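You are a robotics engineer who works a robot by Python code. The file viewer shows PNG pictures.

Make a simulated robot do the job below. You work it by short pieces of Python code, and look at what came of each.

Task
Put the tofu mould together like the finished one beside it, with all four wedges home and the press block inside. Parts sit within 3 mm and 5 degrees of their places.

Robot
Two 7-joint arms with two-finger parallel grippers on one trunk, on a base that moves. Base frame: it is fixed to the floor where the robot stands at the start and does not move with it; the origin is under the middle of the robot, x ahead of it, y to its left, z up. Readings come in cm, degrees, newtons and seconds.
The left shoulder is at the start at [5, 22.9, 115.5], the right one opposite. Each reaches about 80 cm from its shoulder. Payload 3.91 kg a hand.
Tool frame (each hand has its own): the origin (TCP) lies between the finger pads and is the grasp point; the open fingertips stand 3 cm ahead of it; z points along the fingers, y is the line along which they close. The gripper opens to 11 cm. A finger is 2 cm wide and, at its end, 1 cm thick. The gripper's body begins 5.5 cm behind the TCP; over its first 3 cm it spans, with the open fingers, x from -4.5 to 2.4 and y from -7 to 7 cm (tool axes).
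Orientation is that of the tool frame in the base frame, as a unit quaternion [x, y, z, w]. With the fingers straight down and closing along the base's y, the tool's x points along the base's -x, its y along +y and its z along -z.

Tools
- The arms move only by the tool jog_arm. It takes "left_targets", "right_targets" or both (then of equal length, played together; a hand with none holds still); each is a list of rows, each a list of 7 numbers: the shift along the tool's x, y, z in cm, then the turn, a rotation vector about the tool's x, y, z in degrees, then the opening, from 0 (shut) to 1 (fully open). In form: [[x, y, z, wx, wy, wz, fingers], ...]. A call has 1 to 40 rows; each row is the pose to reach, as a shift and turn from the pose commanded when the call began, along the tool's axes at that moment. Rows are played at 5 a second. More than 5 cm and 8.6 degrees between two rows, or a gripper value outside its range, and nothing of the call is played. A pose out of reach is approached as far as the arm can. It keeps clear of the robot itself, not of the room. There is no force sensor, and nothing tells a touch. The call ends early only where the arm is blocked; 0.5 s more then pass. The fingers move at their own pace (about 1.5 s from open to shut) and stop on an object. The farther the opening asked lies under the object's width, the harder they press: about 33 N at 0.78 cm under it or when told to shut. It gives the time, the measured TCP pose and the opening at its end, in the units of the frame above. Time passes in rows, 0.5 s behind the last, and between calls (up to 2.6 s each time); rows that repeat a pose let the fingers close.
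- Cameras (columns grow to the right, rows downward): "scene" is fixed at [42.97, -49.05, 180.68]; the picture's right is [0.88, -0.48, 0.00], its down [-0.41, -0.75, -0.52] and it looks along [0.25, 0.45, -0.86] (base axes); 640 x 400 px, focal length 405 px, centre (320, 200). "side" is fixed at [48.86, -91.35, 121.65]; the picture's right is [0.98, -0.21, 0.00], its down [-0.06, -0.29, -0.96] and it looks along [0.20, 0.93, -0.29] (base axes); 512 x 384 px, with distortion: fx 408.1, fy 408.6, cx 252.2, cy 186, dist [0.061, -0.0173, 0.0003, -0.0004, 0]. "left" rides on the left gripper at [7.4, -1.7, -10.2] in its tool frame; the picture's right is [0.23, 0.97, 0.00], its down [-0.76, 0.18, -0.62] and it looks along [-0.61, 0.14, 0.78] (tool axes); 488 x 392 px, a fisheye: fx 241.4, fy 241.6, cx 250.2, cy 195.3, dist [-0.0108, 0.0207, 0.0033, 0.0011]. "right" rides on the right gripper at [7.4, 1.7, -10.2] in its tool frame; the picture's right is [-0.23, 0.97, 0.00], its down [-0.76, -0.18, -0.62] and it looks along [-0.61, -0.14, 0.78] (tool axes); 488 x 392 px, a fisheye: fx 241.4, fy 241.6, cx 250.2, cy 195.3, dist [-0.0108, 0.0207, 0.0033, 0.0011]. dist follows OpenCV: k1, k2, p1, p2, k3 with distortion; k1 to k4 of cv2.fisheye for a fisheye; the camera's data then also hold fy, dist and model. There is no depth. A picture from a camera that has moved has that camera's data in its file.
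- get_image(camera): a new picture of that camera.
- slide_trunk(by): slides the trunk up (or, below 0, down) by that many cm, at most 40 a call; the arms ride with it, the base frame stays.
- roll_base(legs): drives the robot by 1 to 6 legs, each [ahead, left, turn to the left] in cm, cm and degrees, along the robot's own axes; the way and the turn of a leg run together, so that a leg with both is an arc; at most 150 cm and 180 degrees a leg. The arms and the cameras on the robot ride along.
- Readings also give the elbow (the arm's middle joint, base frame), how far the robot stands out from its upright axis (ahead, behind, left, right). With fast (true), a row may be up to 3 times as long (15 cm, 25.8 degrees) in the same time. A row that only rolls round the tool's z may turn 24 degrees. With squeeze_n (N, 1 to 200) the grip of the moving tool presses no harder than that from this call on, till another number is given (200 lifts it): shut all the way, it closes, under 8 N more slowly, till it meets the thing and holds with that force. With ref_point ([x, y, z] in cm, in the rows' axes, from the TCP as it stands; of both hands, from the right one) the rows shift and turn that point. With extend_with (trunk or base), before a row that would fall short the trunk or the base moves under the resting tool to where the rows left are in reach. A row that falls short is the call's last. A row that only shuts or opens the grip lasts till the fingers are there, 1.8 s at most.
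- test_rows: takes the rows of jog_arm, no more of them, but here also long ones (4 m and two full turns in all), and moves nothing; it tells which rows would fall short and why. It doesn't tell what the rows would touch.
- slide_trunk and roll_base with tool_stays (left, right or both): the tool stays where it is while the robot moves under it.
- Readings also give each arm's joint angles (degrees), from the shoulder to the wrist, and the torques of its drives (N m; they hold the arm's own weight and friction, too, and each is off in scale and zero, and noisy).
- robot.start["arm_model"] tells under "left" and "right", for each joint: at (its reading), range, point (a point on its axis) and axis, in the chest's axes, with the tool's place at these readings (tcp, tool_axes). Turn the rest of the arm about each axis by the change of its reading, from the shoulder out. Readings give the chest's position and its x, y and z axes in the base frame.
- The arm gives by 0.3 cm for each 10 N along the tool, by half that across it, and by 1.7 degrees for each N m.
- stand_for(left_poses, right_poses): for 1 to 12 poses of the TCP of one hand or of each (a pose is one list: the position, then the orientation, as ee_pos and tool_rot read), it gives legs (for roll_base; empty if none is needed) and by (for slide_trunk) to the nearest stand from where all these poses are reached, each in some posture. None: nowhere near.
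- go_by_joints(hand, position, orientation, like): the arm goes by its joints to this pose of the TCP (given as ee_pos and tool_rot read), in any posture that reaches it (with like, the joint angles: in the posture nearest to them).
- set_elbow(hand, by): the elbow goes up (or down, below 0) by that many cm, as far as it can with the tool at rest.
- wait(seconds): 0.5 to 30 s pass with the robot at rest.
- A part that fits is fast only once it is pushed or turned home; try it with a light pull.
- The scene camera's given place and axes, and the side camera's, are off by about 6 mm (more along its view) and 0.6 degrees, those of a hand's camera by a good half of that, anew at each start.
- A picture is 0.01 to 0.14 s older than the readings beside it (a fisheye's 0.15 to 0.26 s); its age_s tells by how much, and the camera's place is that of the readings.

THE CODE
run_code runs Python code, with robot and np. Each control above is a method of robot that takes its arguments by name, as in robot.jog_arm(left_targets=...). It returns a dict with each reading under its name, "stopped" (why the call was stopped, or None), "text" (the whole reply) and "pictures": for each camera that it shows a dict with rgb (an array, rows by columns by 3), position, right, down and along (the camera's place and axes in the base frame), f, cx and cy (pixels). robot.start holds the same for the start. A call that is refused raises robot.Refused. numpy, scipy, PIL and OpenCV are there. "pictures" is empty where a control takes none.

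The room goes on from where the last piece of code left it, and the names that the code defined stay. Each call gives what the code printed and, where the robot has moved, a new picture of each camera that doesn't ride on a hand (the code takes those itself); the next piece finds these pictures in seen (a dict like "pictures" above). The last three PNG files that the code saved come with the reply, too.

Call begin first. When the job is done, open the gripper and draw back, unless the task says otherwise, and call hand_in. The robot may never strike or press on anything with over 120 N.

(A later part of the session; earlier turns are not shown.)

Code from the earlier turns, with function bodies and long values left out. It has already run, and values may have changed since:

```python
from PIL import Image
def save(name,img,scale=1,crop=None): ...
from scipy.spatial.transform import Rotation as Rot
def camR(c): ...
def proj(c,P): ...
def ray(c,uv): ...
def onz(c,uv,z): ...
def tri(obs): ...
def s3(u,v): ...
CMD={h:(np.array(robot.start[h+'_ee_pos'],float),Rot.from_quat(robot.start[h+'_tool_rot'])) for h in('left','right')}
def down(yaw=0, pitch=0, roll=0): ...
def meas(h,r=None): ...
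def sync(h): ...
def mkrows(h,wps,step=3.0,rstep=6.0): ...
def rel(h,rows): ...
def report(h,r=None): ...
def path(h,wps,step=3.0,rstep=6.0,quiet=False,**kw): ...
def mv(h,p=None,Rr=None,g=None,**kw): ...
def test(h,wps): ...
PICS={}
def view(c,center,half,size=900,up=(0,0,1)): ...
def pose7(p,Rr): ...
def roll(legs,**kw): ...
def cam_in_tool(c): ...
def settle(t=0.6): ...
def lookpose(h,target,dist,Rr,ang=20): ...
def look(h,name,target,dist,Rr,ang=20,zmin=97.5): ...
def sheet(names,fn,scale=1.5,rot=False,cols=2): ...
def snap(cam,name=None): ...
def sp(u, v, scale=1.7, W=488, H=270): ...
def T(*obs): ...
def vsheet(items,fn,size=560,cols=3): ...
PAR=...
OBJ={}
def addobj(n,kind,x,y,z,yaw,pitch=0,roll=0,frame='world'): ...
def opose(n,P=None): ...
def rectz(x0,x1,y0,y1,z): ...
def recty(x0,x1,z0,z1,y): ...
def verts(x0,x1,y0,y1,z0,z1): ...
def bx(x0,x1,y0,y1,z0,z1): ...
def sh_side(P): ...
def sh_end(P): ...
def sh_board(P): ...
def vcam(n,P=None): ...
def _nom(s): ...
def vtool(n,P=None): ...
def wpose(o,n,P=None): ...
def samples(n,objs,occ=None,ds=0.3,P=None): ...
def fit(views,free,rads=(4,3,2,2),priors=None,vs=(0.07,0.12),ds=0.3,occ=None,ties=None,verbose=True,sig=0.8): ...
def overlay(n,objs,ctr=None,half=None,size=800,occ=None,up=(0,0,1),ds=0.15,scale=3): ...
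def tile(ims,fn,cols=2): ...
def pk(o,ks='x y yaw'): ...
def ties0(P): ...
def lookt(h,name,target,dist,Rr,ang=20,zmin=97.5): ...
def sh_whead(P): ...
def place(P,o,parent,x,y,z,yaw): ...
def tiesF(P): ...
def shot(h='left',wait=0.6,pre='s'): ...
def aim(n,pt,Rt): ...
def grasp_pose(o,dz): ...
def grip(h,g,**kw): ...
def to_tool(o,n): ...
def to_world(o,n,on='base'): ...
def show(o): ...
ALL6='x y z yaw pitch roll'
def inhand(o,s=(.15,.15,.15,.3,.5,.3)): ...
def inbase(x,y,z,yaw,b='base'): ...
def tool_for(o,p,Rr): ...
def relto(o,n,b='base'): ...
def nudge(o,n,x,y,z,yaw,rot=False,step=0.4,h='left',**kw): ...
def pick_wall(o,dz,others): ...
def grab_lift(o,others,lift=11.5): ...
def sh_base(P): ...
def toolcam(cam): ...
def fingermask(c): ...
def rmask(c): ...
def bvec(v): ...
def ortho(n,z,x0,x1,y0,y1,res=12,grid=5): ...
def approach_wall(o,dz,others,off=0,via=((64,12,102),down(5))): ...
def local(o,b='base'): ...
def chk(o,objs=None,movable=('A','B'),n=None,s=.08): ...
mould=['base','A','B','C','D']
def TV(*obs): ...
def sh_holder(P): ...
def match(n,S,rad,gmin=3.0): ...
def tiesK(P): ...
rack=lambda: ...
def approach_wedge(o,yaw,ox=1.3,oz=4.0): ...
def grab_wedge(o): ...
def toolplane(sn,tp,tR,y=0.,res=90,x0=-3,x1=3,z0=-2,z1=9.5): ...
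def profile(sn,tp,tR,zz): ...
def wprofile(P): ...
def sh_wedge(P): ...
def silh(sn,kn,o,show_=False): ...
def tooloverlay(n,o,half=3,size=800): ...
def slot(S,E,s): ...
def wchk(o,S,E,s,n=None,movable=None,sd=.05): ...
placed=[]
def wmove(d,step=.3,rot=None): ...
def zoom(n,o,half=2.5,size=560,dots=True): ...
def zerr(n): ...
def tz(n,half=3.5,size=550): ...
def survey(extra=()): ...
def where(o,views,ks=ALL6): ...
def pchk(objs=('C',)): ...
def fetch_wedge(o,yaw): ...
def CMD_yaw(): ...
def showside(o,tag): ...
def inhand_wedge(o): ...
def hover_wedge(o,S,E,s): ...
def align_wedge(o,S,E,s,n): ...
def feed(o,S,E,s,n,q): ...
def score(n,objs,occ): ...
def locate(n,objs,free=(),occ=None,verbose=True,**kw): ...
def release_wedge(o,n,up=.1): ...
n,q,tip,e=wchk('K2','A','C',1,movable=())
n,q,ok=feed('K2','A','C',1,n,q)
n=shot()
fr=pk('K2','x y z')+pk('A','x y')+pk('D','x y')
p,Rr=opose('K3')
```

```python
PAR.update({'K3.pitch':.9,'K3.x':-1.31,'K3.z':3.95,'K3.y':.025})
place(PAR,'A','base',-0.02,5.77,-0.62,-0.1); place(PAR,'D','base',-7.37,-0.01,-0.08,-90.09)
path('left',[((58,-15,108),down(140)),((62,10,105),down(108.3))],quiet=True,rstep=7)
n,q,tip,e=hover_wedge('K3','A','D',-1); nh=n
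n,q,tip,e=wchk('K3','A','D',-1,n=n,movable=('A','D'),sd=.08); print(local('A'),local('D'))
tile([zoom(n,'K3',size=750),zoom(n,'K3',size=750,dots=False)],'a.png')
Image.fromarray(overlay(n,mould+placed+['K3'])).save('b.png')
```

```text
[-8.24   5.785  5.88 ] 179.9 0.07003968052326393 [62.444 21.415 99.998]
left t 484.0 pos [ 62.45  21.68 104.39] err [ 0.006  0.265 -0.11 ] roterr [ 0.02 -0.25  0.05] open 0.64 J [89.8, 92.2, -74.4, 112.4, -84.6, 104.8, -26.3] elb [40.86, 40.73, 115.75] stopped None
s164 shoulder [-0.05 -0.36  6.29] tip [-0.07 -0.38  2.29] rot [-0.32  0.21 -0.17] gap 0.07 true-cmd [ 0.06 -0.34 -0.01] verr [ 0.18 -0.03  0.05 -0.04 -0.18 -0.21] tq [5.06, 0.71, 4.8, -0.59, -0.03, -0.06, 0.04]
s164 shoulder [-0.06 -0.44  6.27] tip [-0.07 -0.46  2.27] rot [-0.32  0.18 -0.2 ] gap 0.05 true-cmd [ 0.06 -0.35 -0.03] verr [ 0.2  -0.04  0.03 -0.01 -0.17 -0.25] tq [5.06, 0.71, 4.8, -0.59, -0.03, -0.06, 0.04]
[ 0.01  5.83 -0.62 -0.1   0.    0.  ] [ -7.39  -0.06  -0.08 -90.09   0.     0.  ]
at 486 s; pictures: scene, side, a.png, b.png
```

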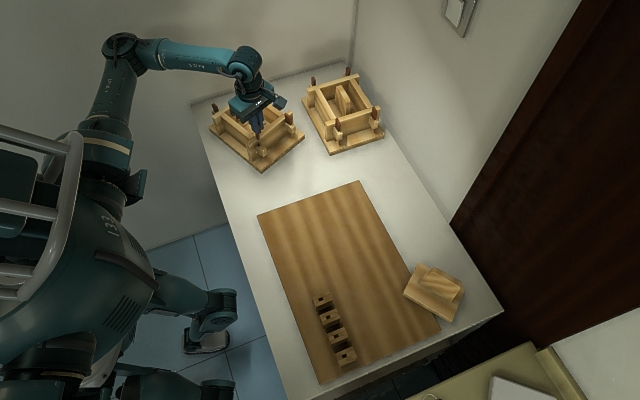

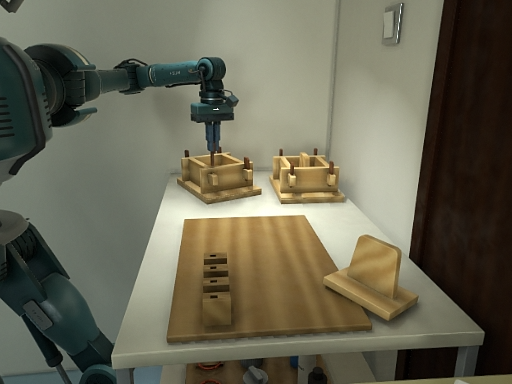

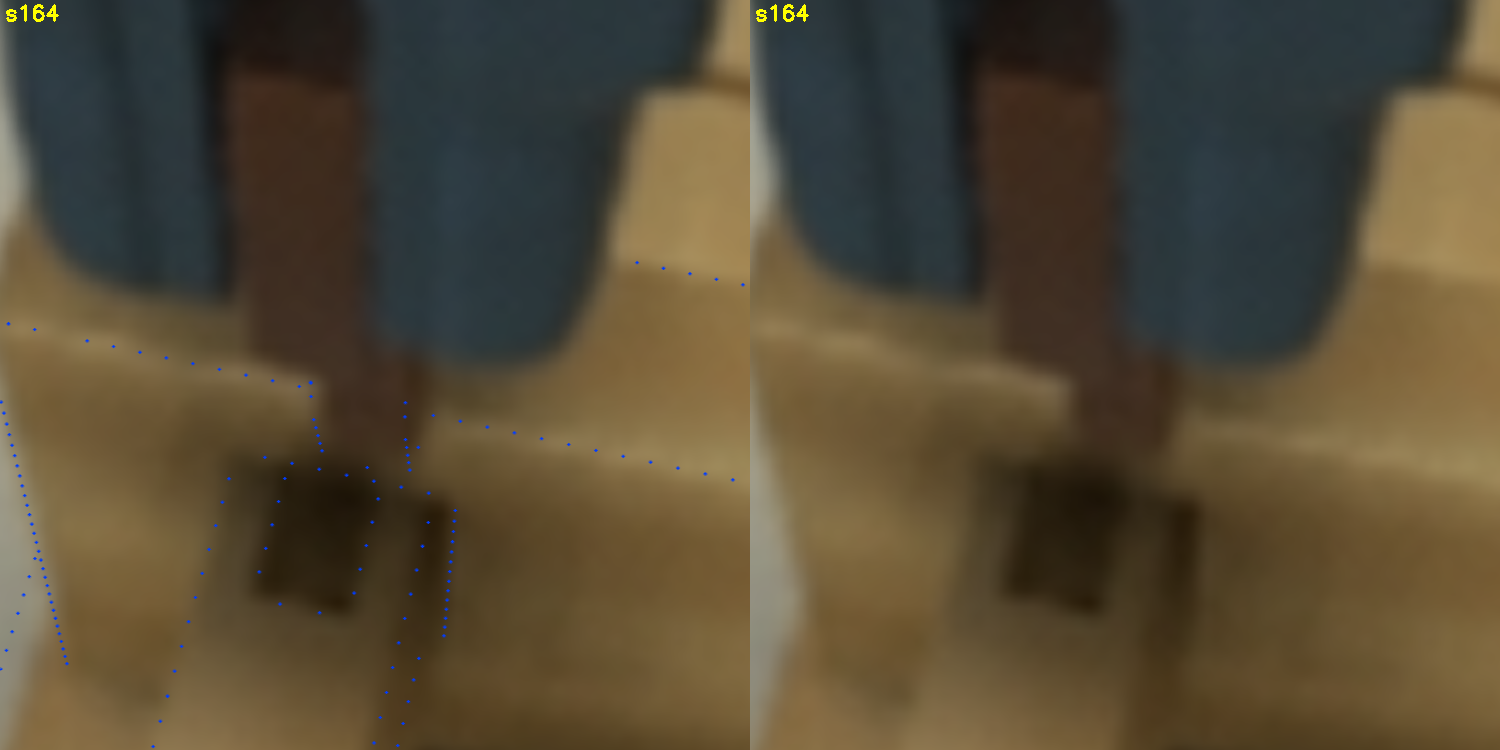

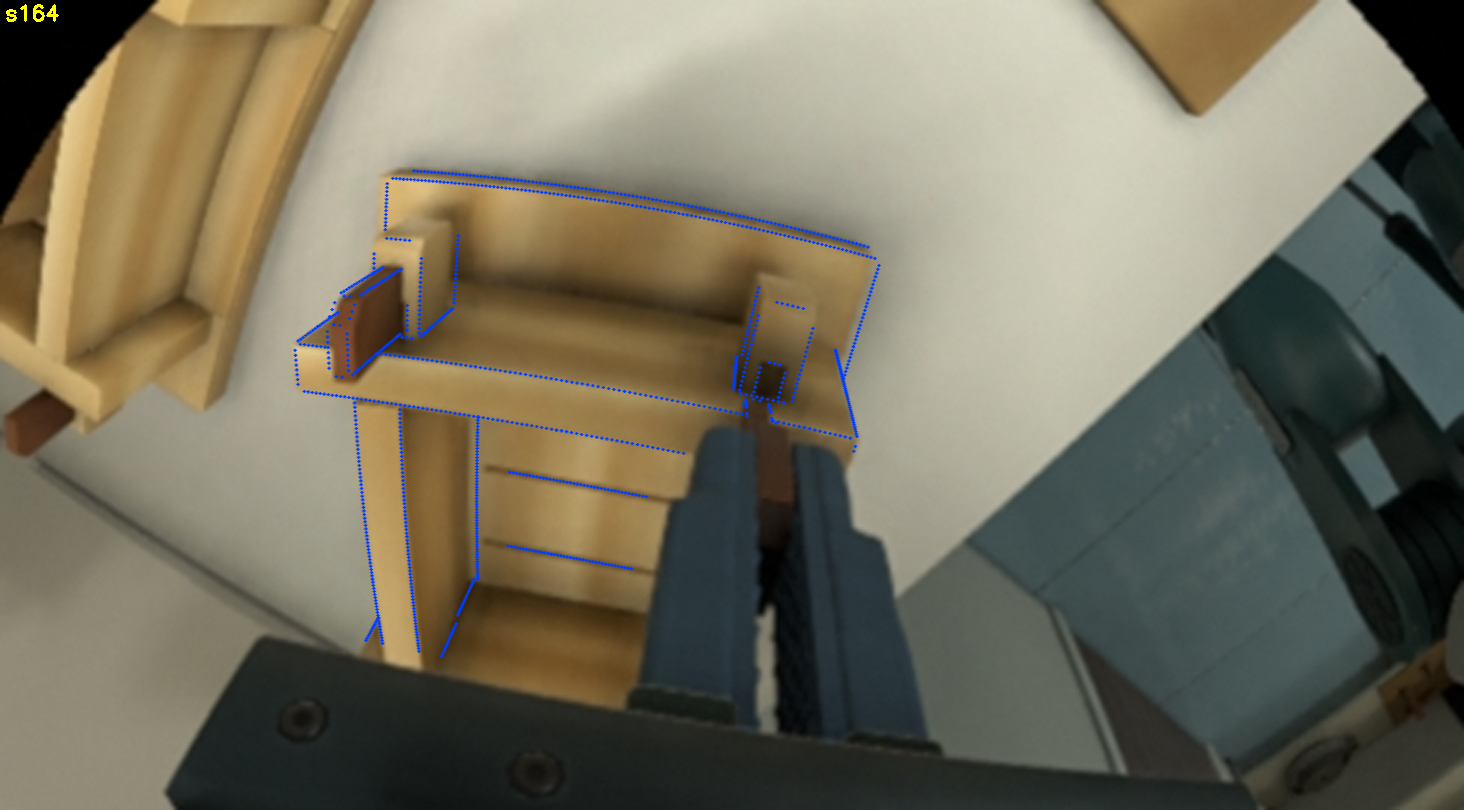

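```python
wmove([0.02,-tip[1]*.85,-.3],step=.2,rot=-e*.7)
n,q,tip,e=wchk('K3','A','D',-1,movable=('A','D'),sd=.04); nh=n
wmove([-(tip[0]+.02)*.5,-tip[1]*.5,0.5-tip[2]],step=.4)
for it in range(4):
    n,q,tip,e=wchk('K3','A','D',-1,movable=())
    if abs(tip[1])<.045 and abs(tip[0]+.02)<.1: break
    if it<3: wmove([-(tip[0]+.02)*.5,-tip[1]*.5,-.08 if tip[2]>.25 else 0])
tile([zoom(nh,'K3',size=550),zoom(n,'K3',size=550),zoom(n,'K3',size=550,dots=False)],'a.png',3)
```

```text
s165 shoulder [-0.03 -0.12  5.99] tip [-0.01 -0.12  1.99] rot [-0.03 -0.17 -0.3 ] gap 0.05 true-cmd [ 0.07 -0.42 -0.01] verr [ 0.23 -0.06  0.08 -0.01 -0.23 -0.25] tq [4.89, 1.22, 4.96, -0.59, 0.01, -0.06, 0.03]
s166 shoulder [-0.01 -0.03  4.5 ] tip [ 0.01 -0.02  0.49] rot [ 0.05 -0.28 -0.26] gap 0.05 true-cmd [ 0.08 -0.39 -0.02] verr [ 0.18  0.09 -0.14  0.08 -0.1  -0.19] tq [4.88, 1.62, 4.9, -0.26, -0.01, -0.04, 0.03]
at 489 s; pictures: scene, side, a.png
```

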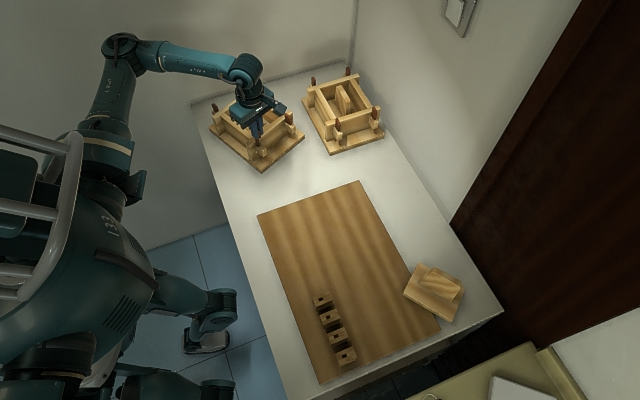

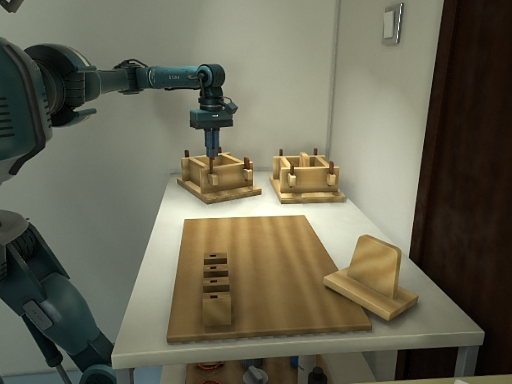

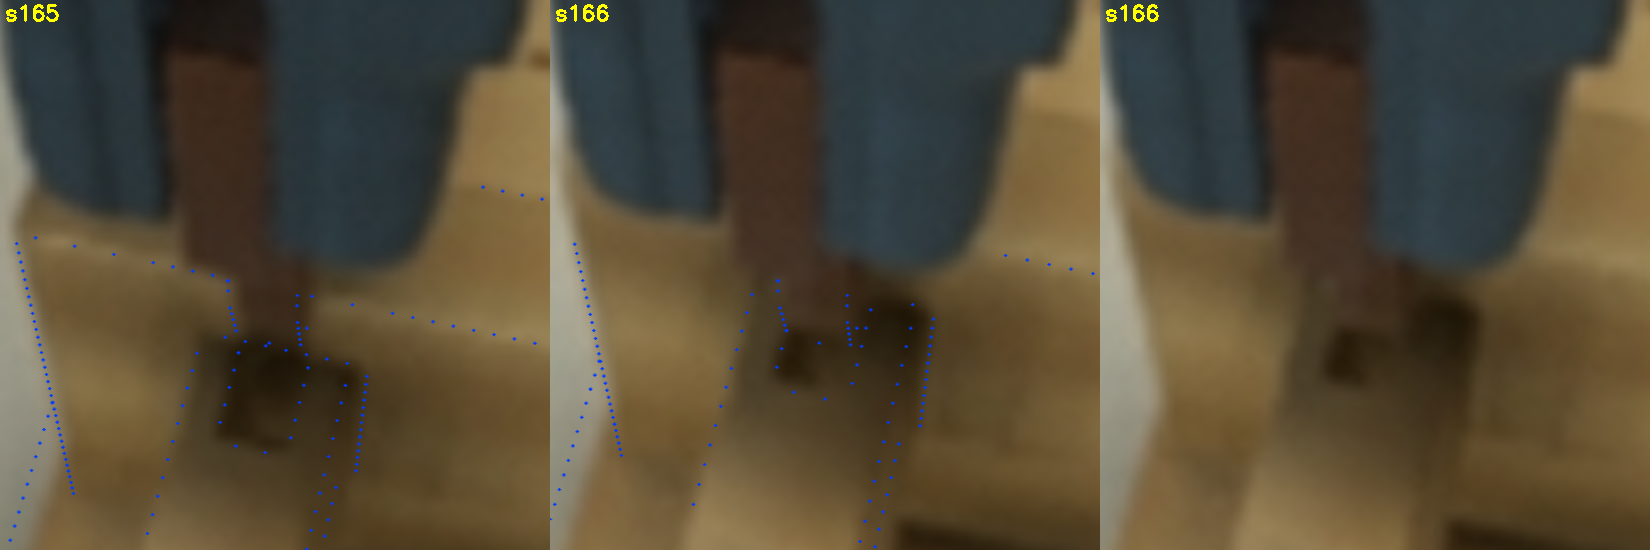

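```python
wmove([0,.03,-.2]); n,q,tip,e=wchk('K3','A','D',-1,movable=())
assert abs(tip[1])<.08
n,q,ok=feed('K3','A','D',-1,n,q)
tile([zoom(n,'K3',size=750),zoom(n,'K3',size=750,dots=False)],'a.png')
```

```text
s167 shoulder [-0.08  0.06  4.27] tip [-0.06  0.06  0.26] rot [-0.05 -0.38 -0.23] gap 0.05 true-cmd [-0.   -0.33 -0.05] verr [ 0.23  0.16 -0.06  0.15 -0.18 -0.22] tq [5.02, 1.3, 4.66, -0.45, 0.05, -0.06, 0.06]
s168 shoulder [0.02 0.29 3.68] tip [ 0.04  0.31 -0.33] rot [ 0.14 -0.35 -0.09] gap 0.05 true-cmd [ 0.1  -0.09 -0.12] verr [ 0.02  0.09 -0.04 -0.01 -0.06 -0.08] tq [5.07, 1.5, 4.52, -0.45, 0.01, -0.09, 0.02]
s169 shoulder [-0.02  0.27  3.35] tip [ 0.    0.28 -0.65] rot [ 0.11 -0.27 -0.13] gap 0.05 true-cmd [ 0.07 -0.08 -0.12] verr [ 0.09  0.04 -0.12  0.02 -0.1  -0.11] tq [4.73, 1.18, 4.68, -0.34, 0.01, -0.06, 0.05]
s170 shoulder [0.03 0.3  2.71] tip [ 0.05  0.31 -1.3 ] rot [ 0.14 -0.28 -0.07] gap 0.05 true-cmd [ 0.12 -0.02 -0.11] verr [ 0.02  0.04 -0.15 -0.02 -0.02 -0.1 ] tq [5.08, 2.16, 4.46, -0.45, 0.06, -0.04, 0.07]
s171 shoulder [-0.04  0.25  1.88] tip [-0.02  0.25 -2.12] rot [ 0.1  -0.29 -0.03] gap 0.05 true-cmd [ 0.04 -0.05 -0.13] verr [ 0.04  0.05 -0.1   0.03 -0.06 -0.06] tq [4.76, 1.5, 4.9, -0.3, -0.04, -0.07, 0.04]
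s172 shoulder [0.01 0.14 1.06] tip [ 0.02  0.15 -2.94] rot [ 0.15 -0.25 -0.04] gap 0.05 true-cmd [ 0.1  -0.12 -0.17] verr [ 0.05  0.05 -0.17 -0.   -0.02  0.02] tq [5.07, 2.04, 4.91, -0.46, 0.01, -0.06, 0.04]
s173 shoulder [0.04 0.15 0.38] tip [ 0.06  0.15 -3.63] rot [ 0.05 -0.29 -0.08] gap 0.05 true-cmd [ 0.13 -0.08 -0.19] verr [ 0.03  0.04 -0.05  0.05 -0.06  0.07] tq [5.43, 2.66, 4.64, -0.23, 0.0, -0.06, 0.06]
s174 shoulder [0.   0.13 0.11] tip [ 0.03  0.14 -3.9 ] rot [ 0.14 -0.34  0.01] gap 0.05 true-cmd [ 0.09 -0.08 -0.19] verr [ 0.01  0.13 -0.1   0.02 -0.04  0.02] tq [4.77, 2.63, 4.46, -0.43, -0.04, -0.07, 0.01]
s175 shoulder [-0.05  0.14 -0.05] tip [-0.03  0.13 -4.06] rot [-0.14 -0.24  0.  ] gap 0.05 true-cmd [ 0.04 -0.05  0.01] verr [ 0.09  0.07 -0.15  0.03 -0.06 -0.06] tq [3.21, 2.16, 3.47, -0.14, 0.13, -0.04, 0.07]
overdrive 0.06025306409941322
at 503 s; pictures: scene, side, a.png
```

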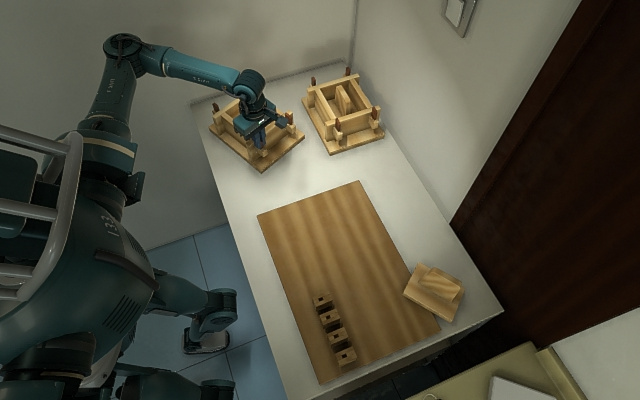

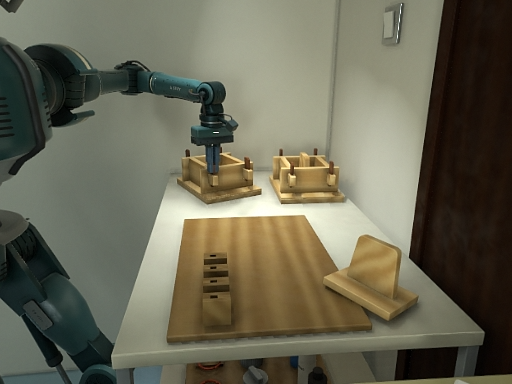

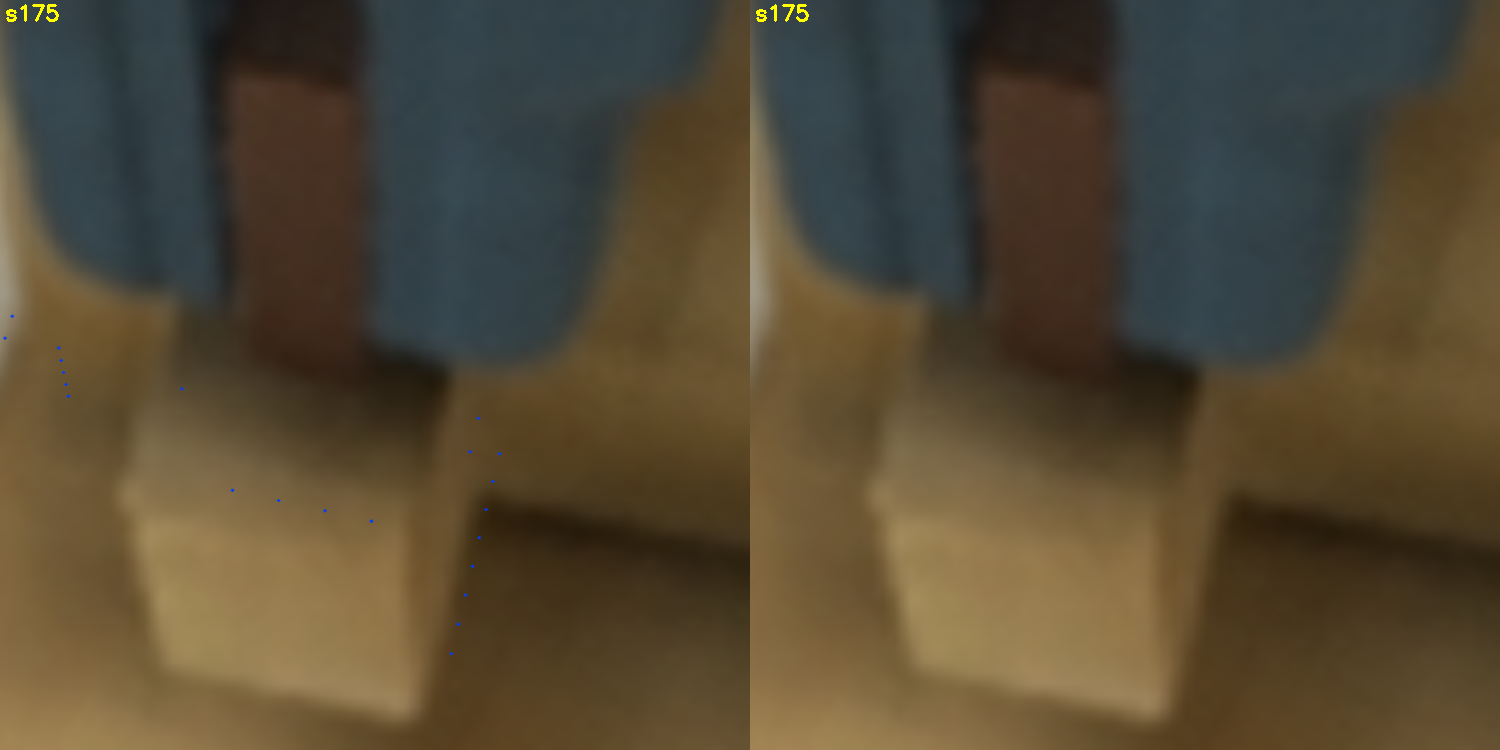

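```python
wmove([0,0,.12],step=.1); release_wedge('K3',n,up=.08)
def survey_views():
    mv('left',inbase(-5,0,21,0)[0],down(108.4),1.0,quiet=True); m4=shot()
    mv('left',inbase(2,0,20,0)[0],down(63),quiet=True); m3=shot()
    mv('left',inbase(9,1,19.5,0)[0],down(18.4),quiet=True); m2=shot()
    mv('left',inbase(-8,1,19.5,0)[0],down(18.4),quiet=True); m1=shot()
    mv('left',inbase(0,-4,20,0)[0],down(160),quiet=True); m5=shot()
    mv('left',inbase(-13,0,15,0)[0],down(108.4,25),quiet=True); m6=shot()
    return (m1,m2,m3,m4,m5,m6)
def survey_fit(ms,more=()):
    fr=sum([pk(o,ALL6) for o in list('ABCD')+list(more)],[])+pk('base','x y z yaw')+sum([pk(o,'x y z pitch roll') for o in placed],[])
    fit({m:mould+placed+list(more) for m in ms},fr,rads=(5,4,3,2,1.5),ds=.25,priors={k:(PAR[k],.25 if k[-2]=='.' else 2) for k in fr},verbose=False)
    show('base'); [print(o,local(o)) for o in list('ABCD')+placed+list(more)]
    for m in ms: print(m,np.array([PAR[m+'@'+k] for k in 'xyzabc']).round(2))
    tile([overlay(m,mould+placed+list(more),scale=1.8) for m in ms],'a.png')
ms=survey_views(); survey_fit(ms)
```

```text
left t 505.4 pos [62.16 21.34 93.9 ] err [-0.04   0.002  0.07 ] roterr [ 0.15 -0.06 -0.31] open 2.7 J [78.1, 93.8, -83.1, 115.0, -91.9, 86.2, -25.8] elb [40.08, 41.13, 115.51] stopped None
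left t 507.7 pos [ 62.17  21.44 104.01] err [-0.03   0.102  0.18 ] roterr [ 0.15 -0.06 -0.25] open 2.7 J [85.3, 92.2, -70.7, 113.2, -84.5, 104.3, -25.6] elb [40.87, 41.02, 115.87] stopped None
base world [ 64.842  32.42   83.85  108.247   0.      0.   ]
A [-0.18  5.87 -0.58 -0.18 -0.03 -0.99]
B [-0.14 -5.82 -0.53  0.14 -0.16 -1.76]
C [  7.31   0.16   0.01 -89.88  -0.04  -0.12]
D [ -7.3    0.19  -0.01 -89.83  -0.11   0.78]
K0 [ -8.27  -5.55   6.4  179.9   -0.2   -2.  ]
K1 [ 8.2  -5.55  6.44 -0.19  0.05  0.57]
K2 [ 8.17  6.    5.87  0.06 -0.14 -1.01]
K3 [  -8.22    5.95    5.9  -180.     -0.13    1.32]
s179 [-0.02  0.08 -0.11  0.01 -0.03 -0.05]
s178 [-0.03  0.03  0.04 -0.    0.04  0.02]
s177 [ 0.04 -0.08 -0.01 -0.03  0.01 -0.08]
s176 [ 0.04 -0.02 -0.02 -0.08 -0.02  0.02]
s180 [ 0.02  0.01  0.06 -0.08 -0.03 -0.01]
s181 [ 0.07  0.02 -0.04 -0.03 -0.03 -0.02]
at 525 s; pictures: scene, side, a.png
```

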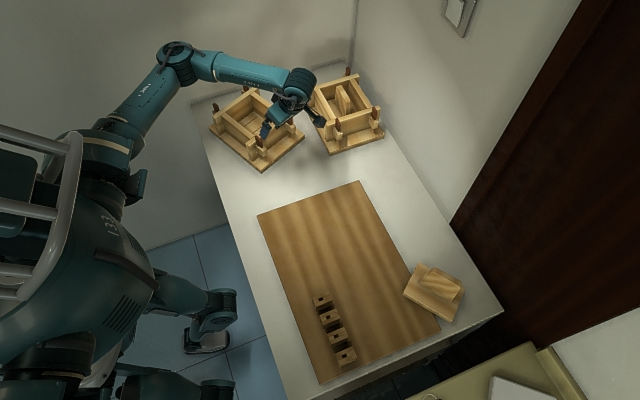

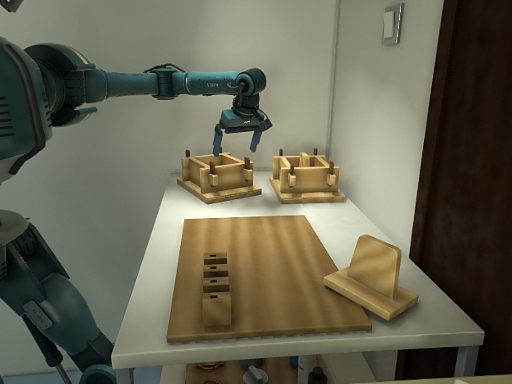

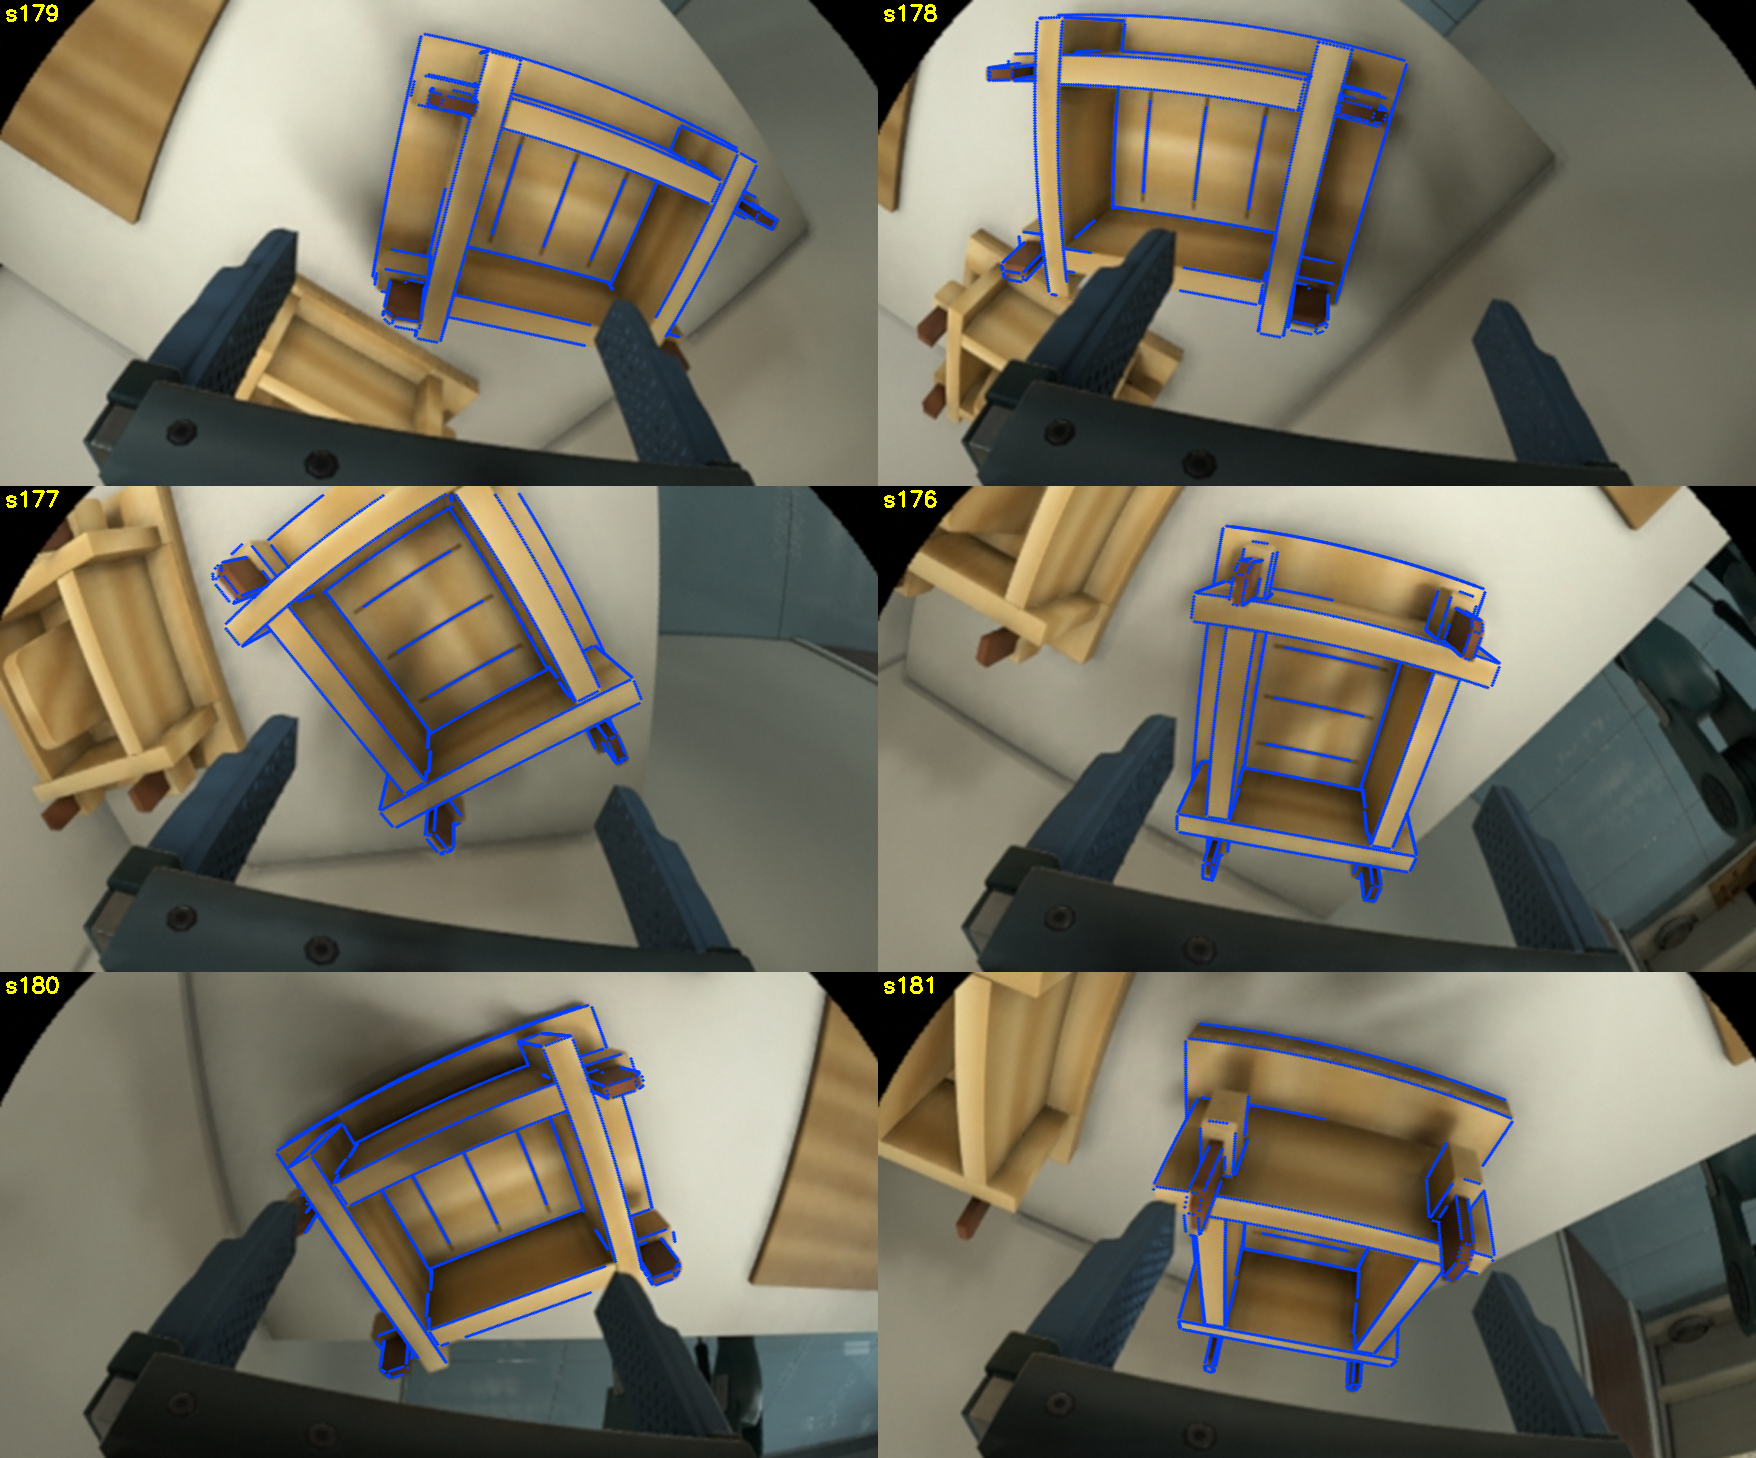

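```python
SLOT={'K0':('B',-1),'K1':('B',1),'K2':('A',1),'K3':('A',-1)}
def reset_wedges():
    for k,(S,s) in SLOT.items():
        p,Rr=opose(S); q=p+Rr.apply([s*8.2,0,6.5]); e=(Rr*Rot.from_euler('z',0 if s>0 else 180,degrees=True)).as_euler('ZYX',degrees=True)
        addobj(k,'whead',*q,*e); OBJ[k]['on']='base'
def setlocal(o,x,y,z,yaw,pitch=0,roll=0):
    place(PAR,o,'base',x,y,z,yaw); PAR[o+'.pitch']=pitch; PAR[o+'.roll']=roll
setlocal('A',-.02,5.87,-.57,-.1,0,-1); setlocal('B',-.04,-5.8,-.55,0,0,-1.5); reset_wedges()
def survey_fit(ms,more=(),rads=(2.5,2,1.5)):
    fr=sum([pk(o,ALL6) for o in list('ABCD')+list(more)],[])+pk('base','x y z yaw')+sum([pk(o,'x y z pitch roll') for o in placed],[])
    fit({m:mould+placed+list(more) for m in ms},fr,rads=rads,ds=.25,priors={k:(PAR[k],.2 if k[-2]=='.' else 1.5) for k in fr},verbose=False)
    show('base'); [print(o,local(o)) for o in list('ABCD')+placed+list(more)]
survey_fit(ms)
m1,m2,m3,m4,m5,m6=ms
tile([overlay(m,mould+placed,opose(k)[0]+[0,0,.5],3.5,420,ds=.25) for m,k in[(m1,'K0'),(m3,'K0'),(m6,'K0'),(m5,'K0'),(m2,'K1'),(m3,'K1'),(m4,'K1'),(m5,'K2'),(m5,'K3'),(m6,'K3'),(m4,'K3'),(m1,'K2')]],'a.png',4)
Image.fromarray(overlay(m6,mould+placed,inbase(-7,0,4,0)[0],11,(1400,1000),ds=.3)).save('b.png')
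```

```text
base world [ 64.816  32.42   83.87  108.248   0.      0.   ]
A [-0.18  5.86 -0.57 -0.17 -0.03 -1.  ]
B [-0.13 -5.81 -0.52  0.14 -0.15 -1.76]
C [  7.31   0.16   0.   -89.89  -0.04  -0.1 ]
D [ -7.3    0.19  -0.01 -89.81  -0.11   0.74]
K0 [ -8.27  -5.62   5.87 180.    -0.     1.29]
K1 [ 8.2  -5.6   5.86 -0.    0.23 -1.66]
K2 [ 8.14  5.99  5.88 -0.1   0.04 -1.03]
K3 [ -8.22   5.95   5.9  179.9   -0.14   1.22]
at 525 s; pictures: a.png, b.png
```

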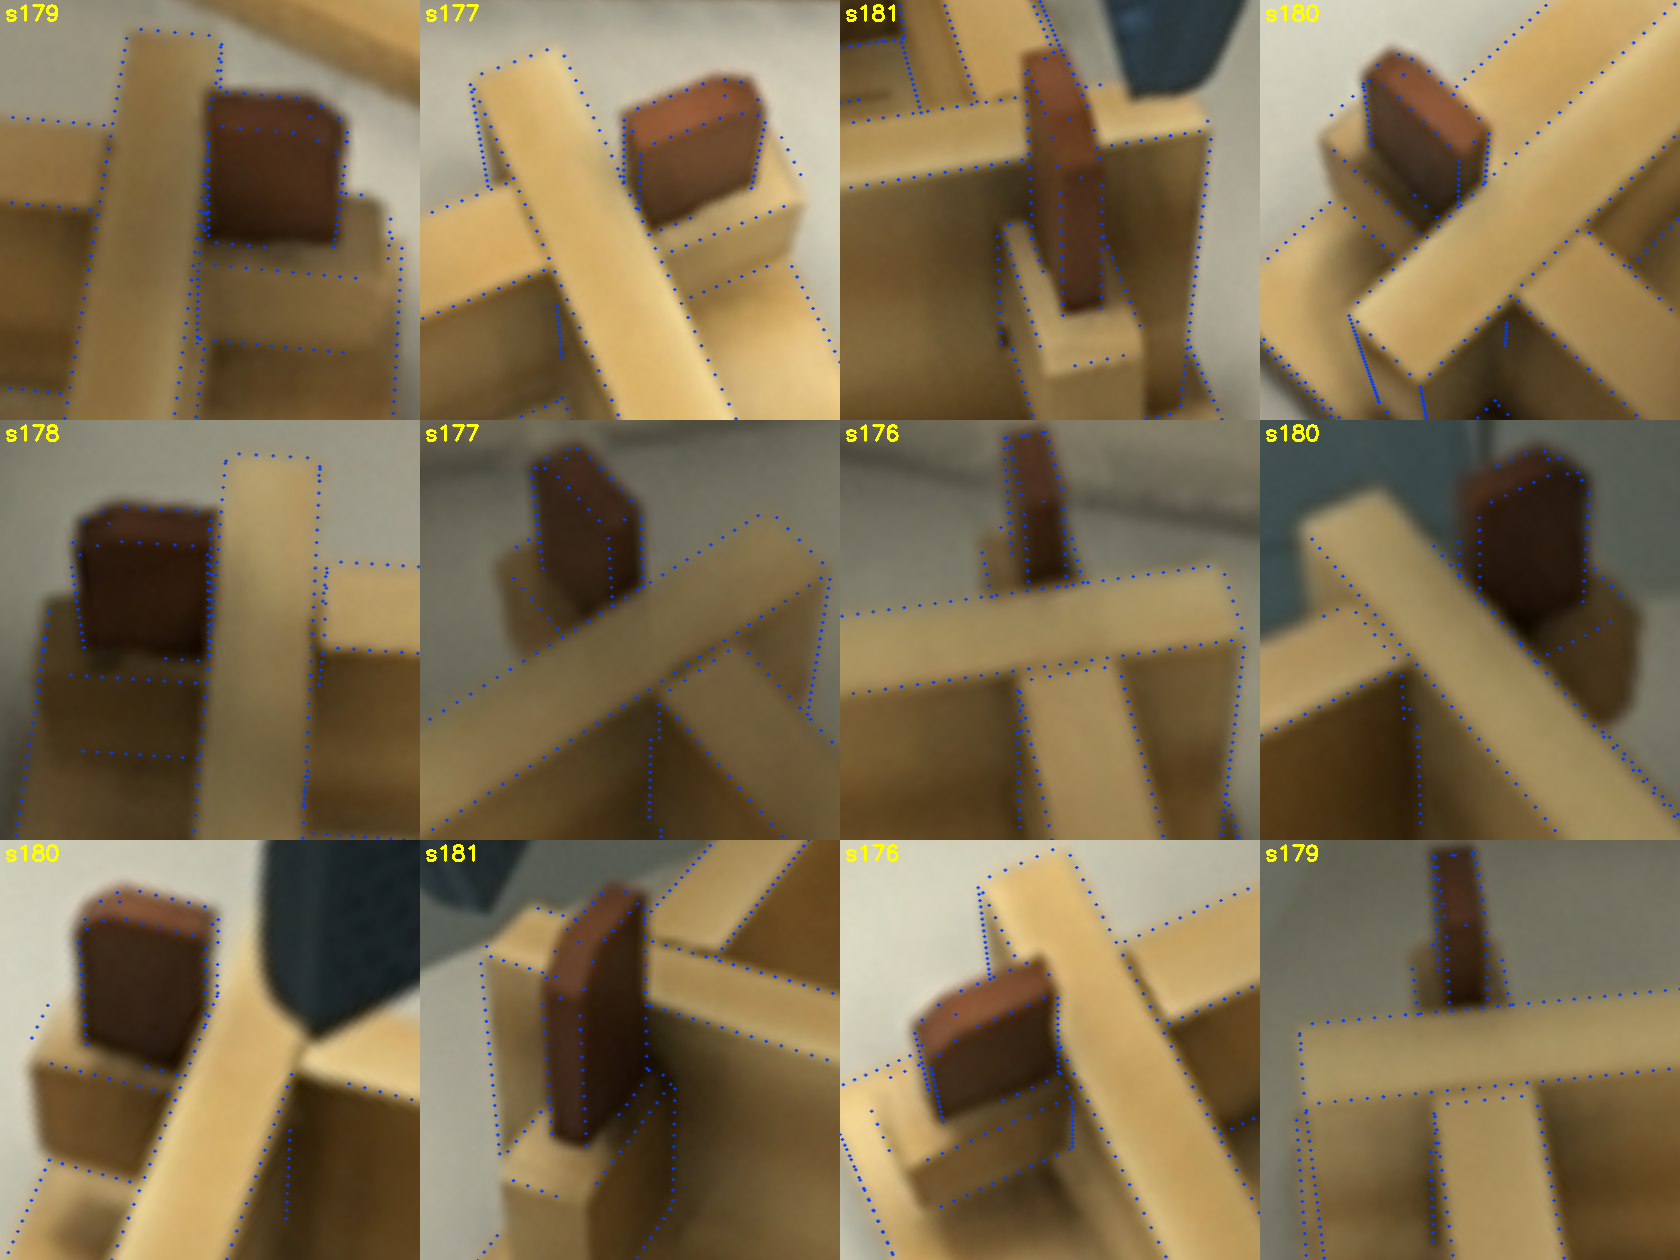

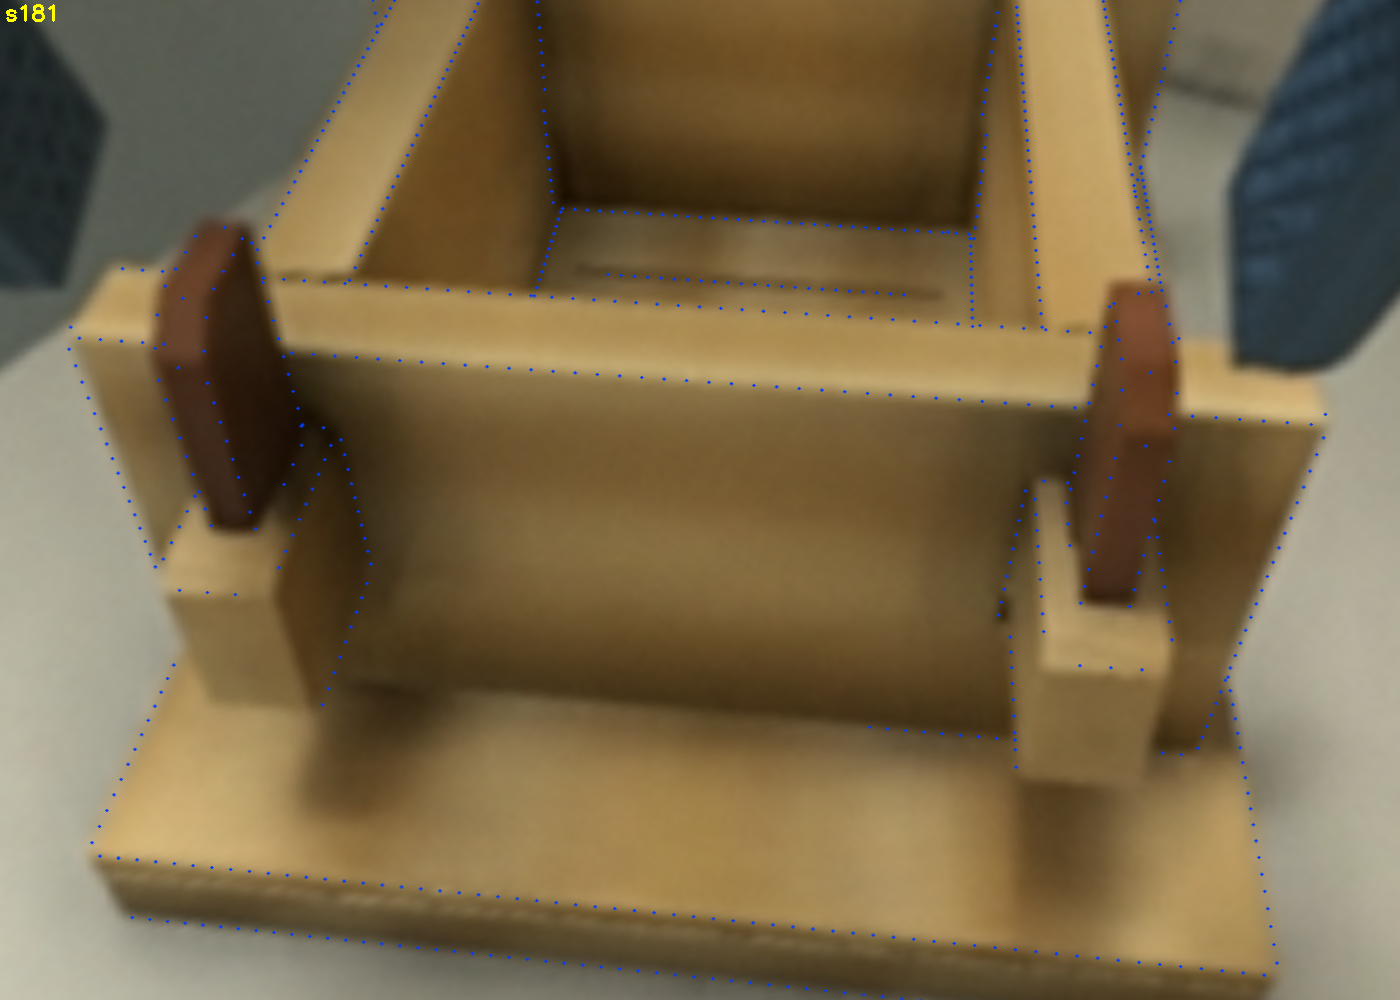

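```python
def ychk(E):
    n=shot(); fr=[E+'.x',E+'.y','A.roll','B.roll']+pk('A','x y')+pk('B','x y')
    locate(n,mould+placed,free=fr,priors={k:(PAR[k],.15 if k[0]==E else (.05 if k[-2]=='.' else 1)) for k in fr},verbose=False,rads=(4,3,2,1.5),ds=.25)
    p,Rr=vtool(n); bp,bR=opose('base'); q=bR.inv().apply(p-bp)
    print(n,'tcp',q.round(2),'true-cmd',bR.inv().apply(p-PICS[n]['cmd'][0]).round(2),E,local(E)[:2],'A',local('A')[[1,5]],'B',local('B')[[1,5]]); return n,q
gR=down(PAR['base.yaw'])
def centre_end(E,x):
    path('left',[(inbase(x,10.9,18,0)[0],gR,0.0)],quiet=True); grip('left',0.0,quiet=True); mv('left',inbase(x,10.7,7.95,0)[0],gR,step=1,quiet=True)
    n,q=ychk(E); wmove([0,10.0-q[1],0],step=.15); n,q=ychk(E)
    for i in range(7):
        if q[1]<9.63: break
        wmove([0,-min(.15,max(.07,q[1]-9.62)),0],step=.07); n,q=ychk(E)
    a=n; wmove([0,.8,0],step=.15); n,q=ychk(E)
    mv('left',CMD['left'][0]+[0,0,10],step=1.5,quiet=True); return a,n
a,b=centre_end('D',-7.2)
tile([overlay(m,mould+placed,scale=1.8) for m in(a,b)],'a.png')
```

```text
s182 tcp [-7.11 10.74  7.86] true-cmd [ 0.09  0.04 -0.09] D [-7.33  0.17] A [ 5.86 -0.73] B [-5.83 -1.73]
s183 tcp [-7.13  9.97  7.9 ] true-cmd [ 0.07  0.01 -0.05] D [-7.32  0.25] A [ 5.86 -0.93] B [-5.83 -1.75]
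s184 tcp [-7.2   9.88  7.89] true-cmd [-0.    0.07 -0.06] D [-7.32  0.23] A [ 5.84 -0.86] B [-5.84 -1.75]
s185 tcp [-7.2   9.74  7.85] true-cmd [-0.    0.08 -0.1 ] D [-7.31  0.21] A [ 5.85 -0.5 ] B [-5.83 -0.79]
s186 tcp [-7.11  9.61  7.82] true-cmd [ 0.09  0.06 -0.13] D [-7.3   0.15] A [ 5.83 -0.22] B [-5.82 -0.58]
s187 tcp [-7.18 10.31  7.84] true-cmd [ 0.02 -0.03 -0.11] D [-7.32  0.08] A [ 5.81 -0.14] B [-5.82 -0.35]
at 541 s; pictures: scene, side, a.png
```

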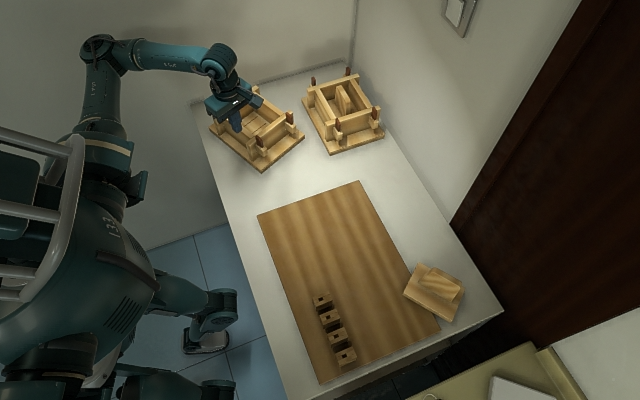

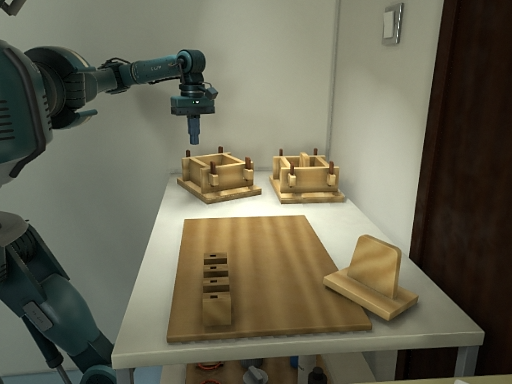

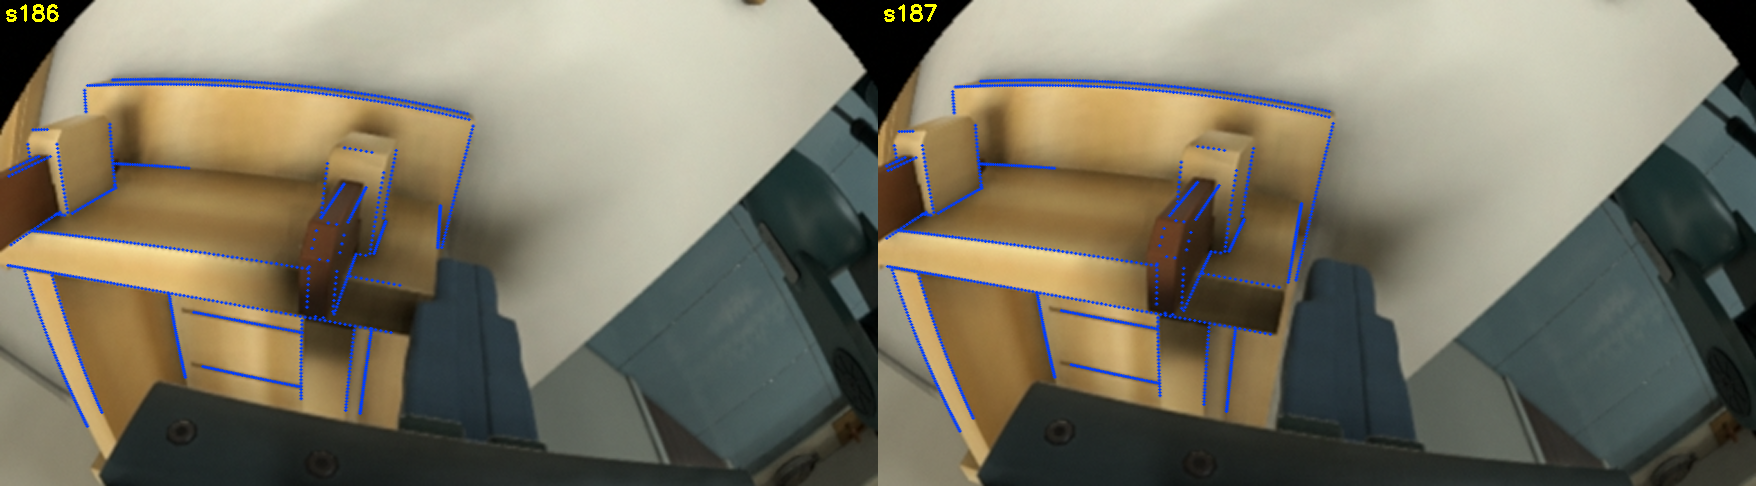

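```python
reset_wedges()
a,b=centre_end('C',7.3)
reset_wedges()
ms=survey_views(); survey_fit(ms,rads=(4,3)); reset_wedges(); survey_fit(ms)
tile([overlay(m,mould+placed,scale=1.8) for m in ms],'a.png')
```

```text
s188 tcp [ 7.37 10.66  7.9 ] true-cmd [ 0.07 -0.04 -0.05] C [7.29 0.08] A [5.82 0.15] B [-5.82 -0.17]
s189 tcp [7.34 9.96 7.9 ] true-cmd [ 0.04 -0.08 -0.05] C [7.28 0.09] A [5.82 0.12] B [-5.82 -0.13]
s190 tcp [7.33 9.82 7.91] true-cmd [ 0.03 -0.06 -0.04] C [7.28 0.1 ] A [5.83 0.16] B [-5.83 -0.07]
s191 tcp [7.33 9.67 8.01] true-cmd [ 0.03 -0.07  0.06] C [7.28 0.09] A [5.83 0.27] B [-5.82 -0.1 ]
s192 tcp [7.4  9.59 8.02] true-cmd [ 0.1  -0.08  0.07] C [7.29 0.11] A [5.83 0.4 ] B [-5.82 -0.05]
s193 tcp [ 7.32 10.43  7.93] true-cmd [ 0.02 -0.04 -0.02] C [7.29 0.1 ] A [5.84 0.23] B [-5.82  0.01]
base world [ 64.802  32.406  83.847 108.23    0.      0.   ]
A [-0.16  5.89 -0.6  -0.01 -0.01  0.24]
B [-0.08 -5.84 -0.58  0.16 -0.28 -0.18]
C [  7.3    0.11  -0.03 -89.89  -0.02  -0.32]
D [ -7.3    0.06  -0.01 -89.92  -0.1    0.73]
K0 [  -8.27   -5.81    5.84 -179.84   -0.64   -0.67]
K1 [ 8.2  -5.8   5.88  0.16 -0.07 -0.54]
K2 [ 8.16  5.88  5.84 -0.15  0.54 -0.15]
K3 [ -8.22   5.79   5.89 179.85   0.06   0.48]
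base world [ 64.795  32.407  83.844 108.226   0.      0.   ]
A [-0.19  5.88 -0.6   0.03  0.13  0.22]
B [-0.1  -5.83 -0.57  0.1  -0.07 -0.14]
C [  7.28   0.12  -0.03 -89.91  -0.01  -0.5 ]
D [ -7.31   0.06  -0.01 -89.91  -0.1    0.7 ]
K0 [  -8.26   -5.82    5.85 -179.84   -0.02   -0.33]
K1 [ 8.19 -5.78  5.91  0.16 -0.16 -0.59]
K2 [ 8.18  5.9   5.84 -0.    0.28  0.24]
K3 [ -8.22   5.79   5.89 180.     0.03   0.36]
at 575 s; pictures: scene, side, a.png
```

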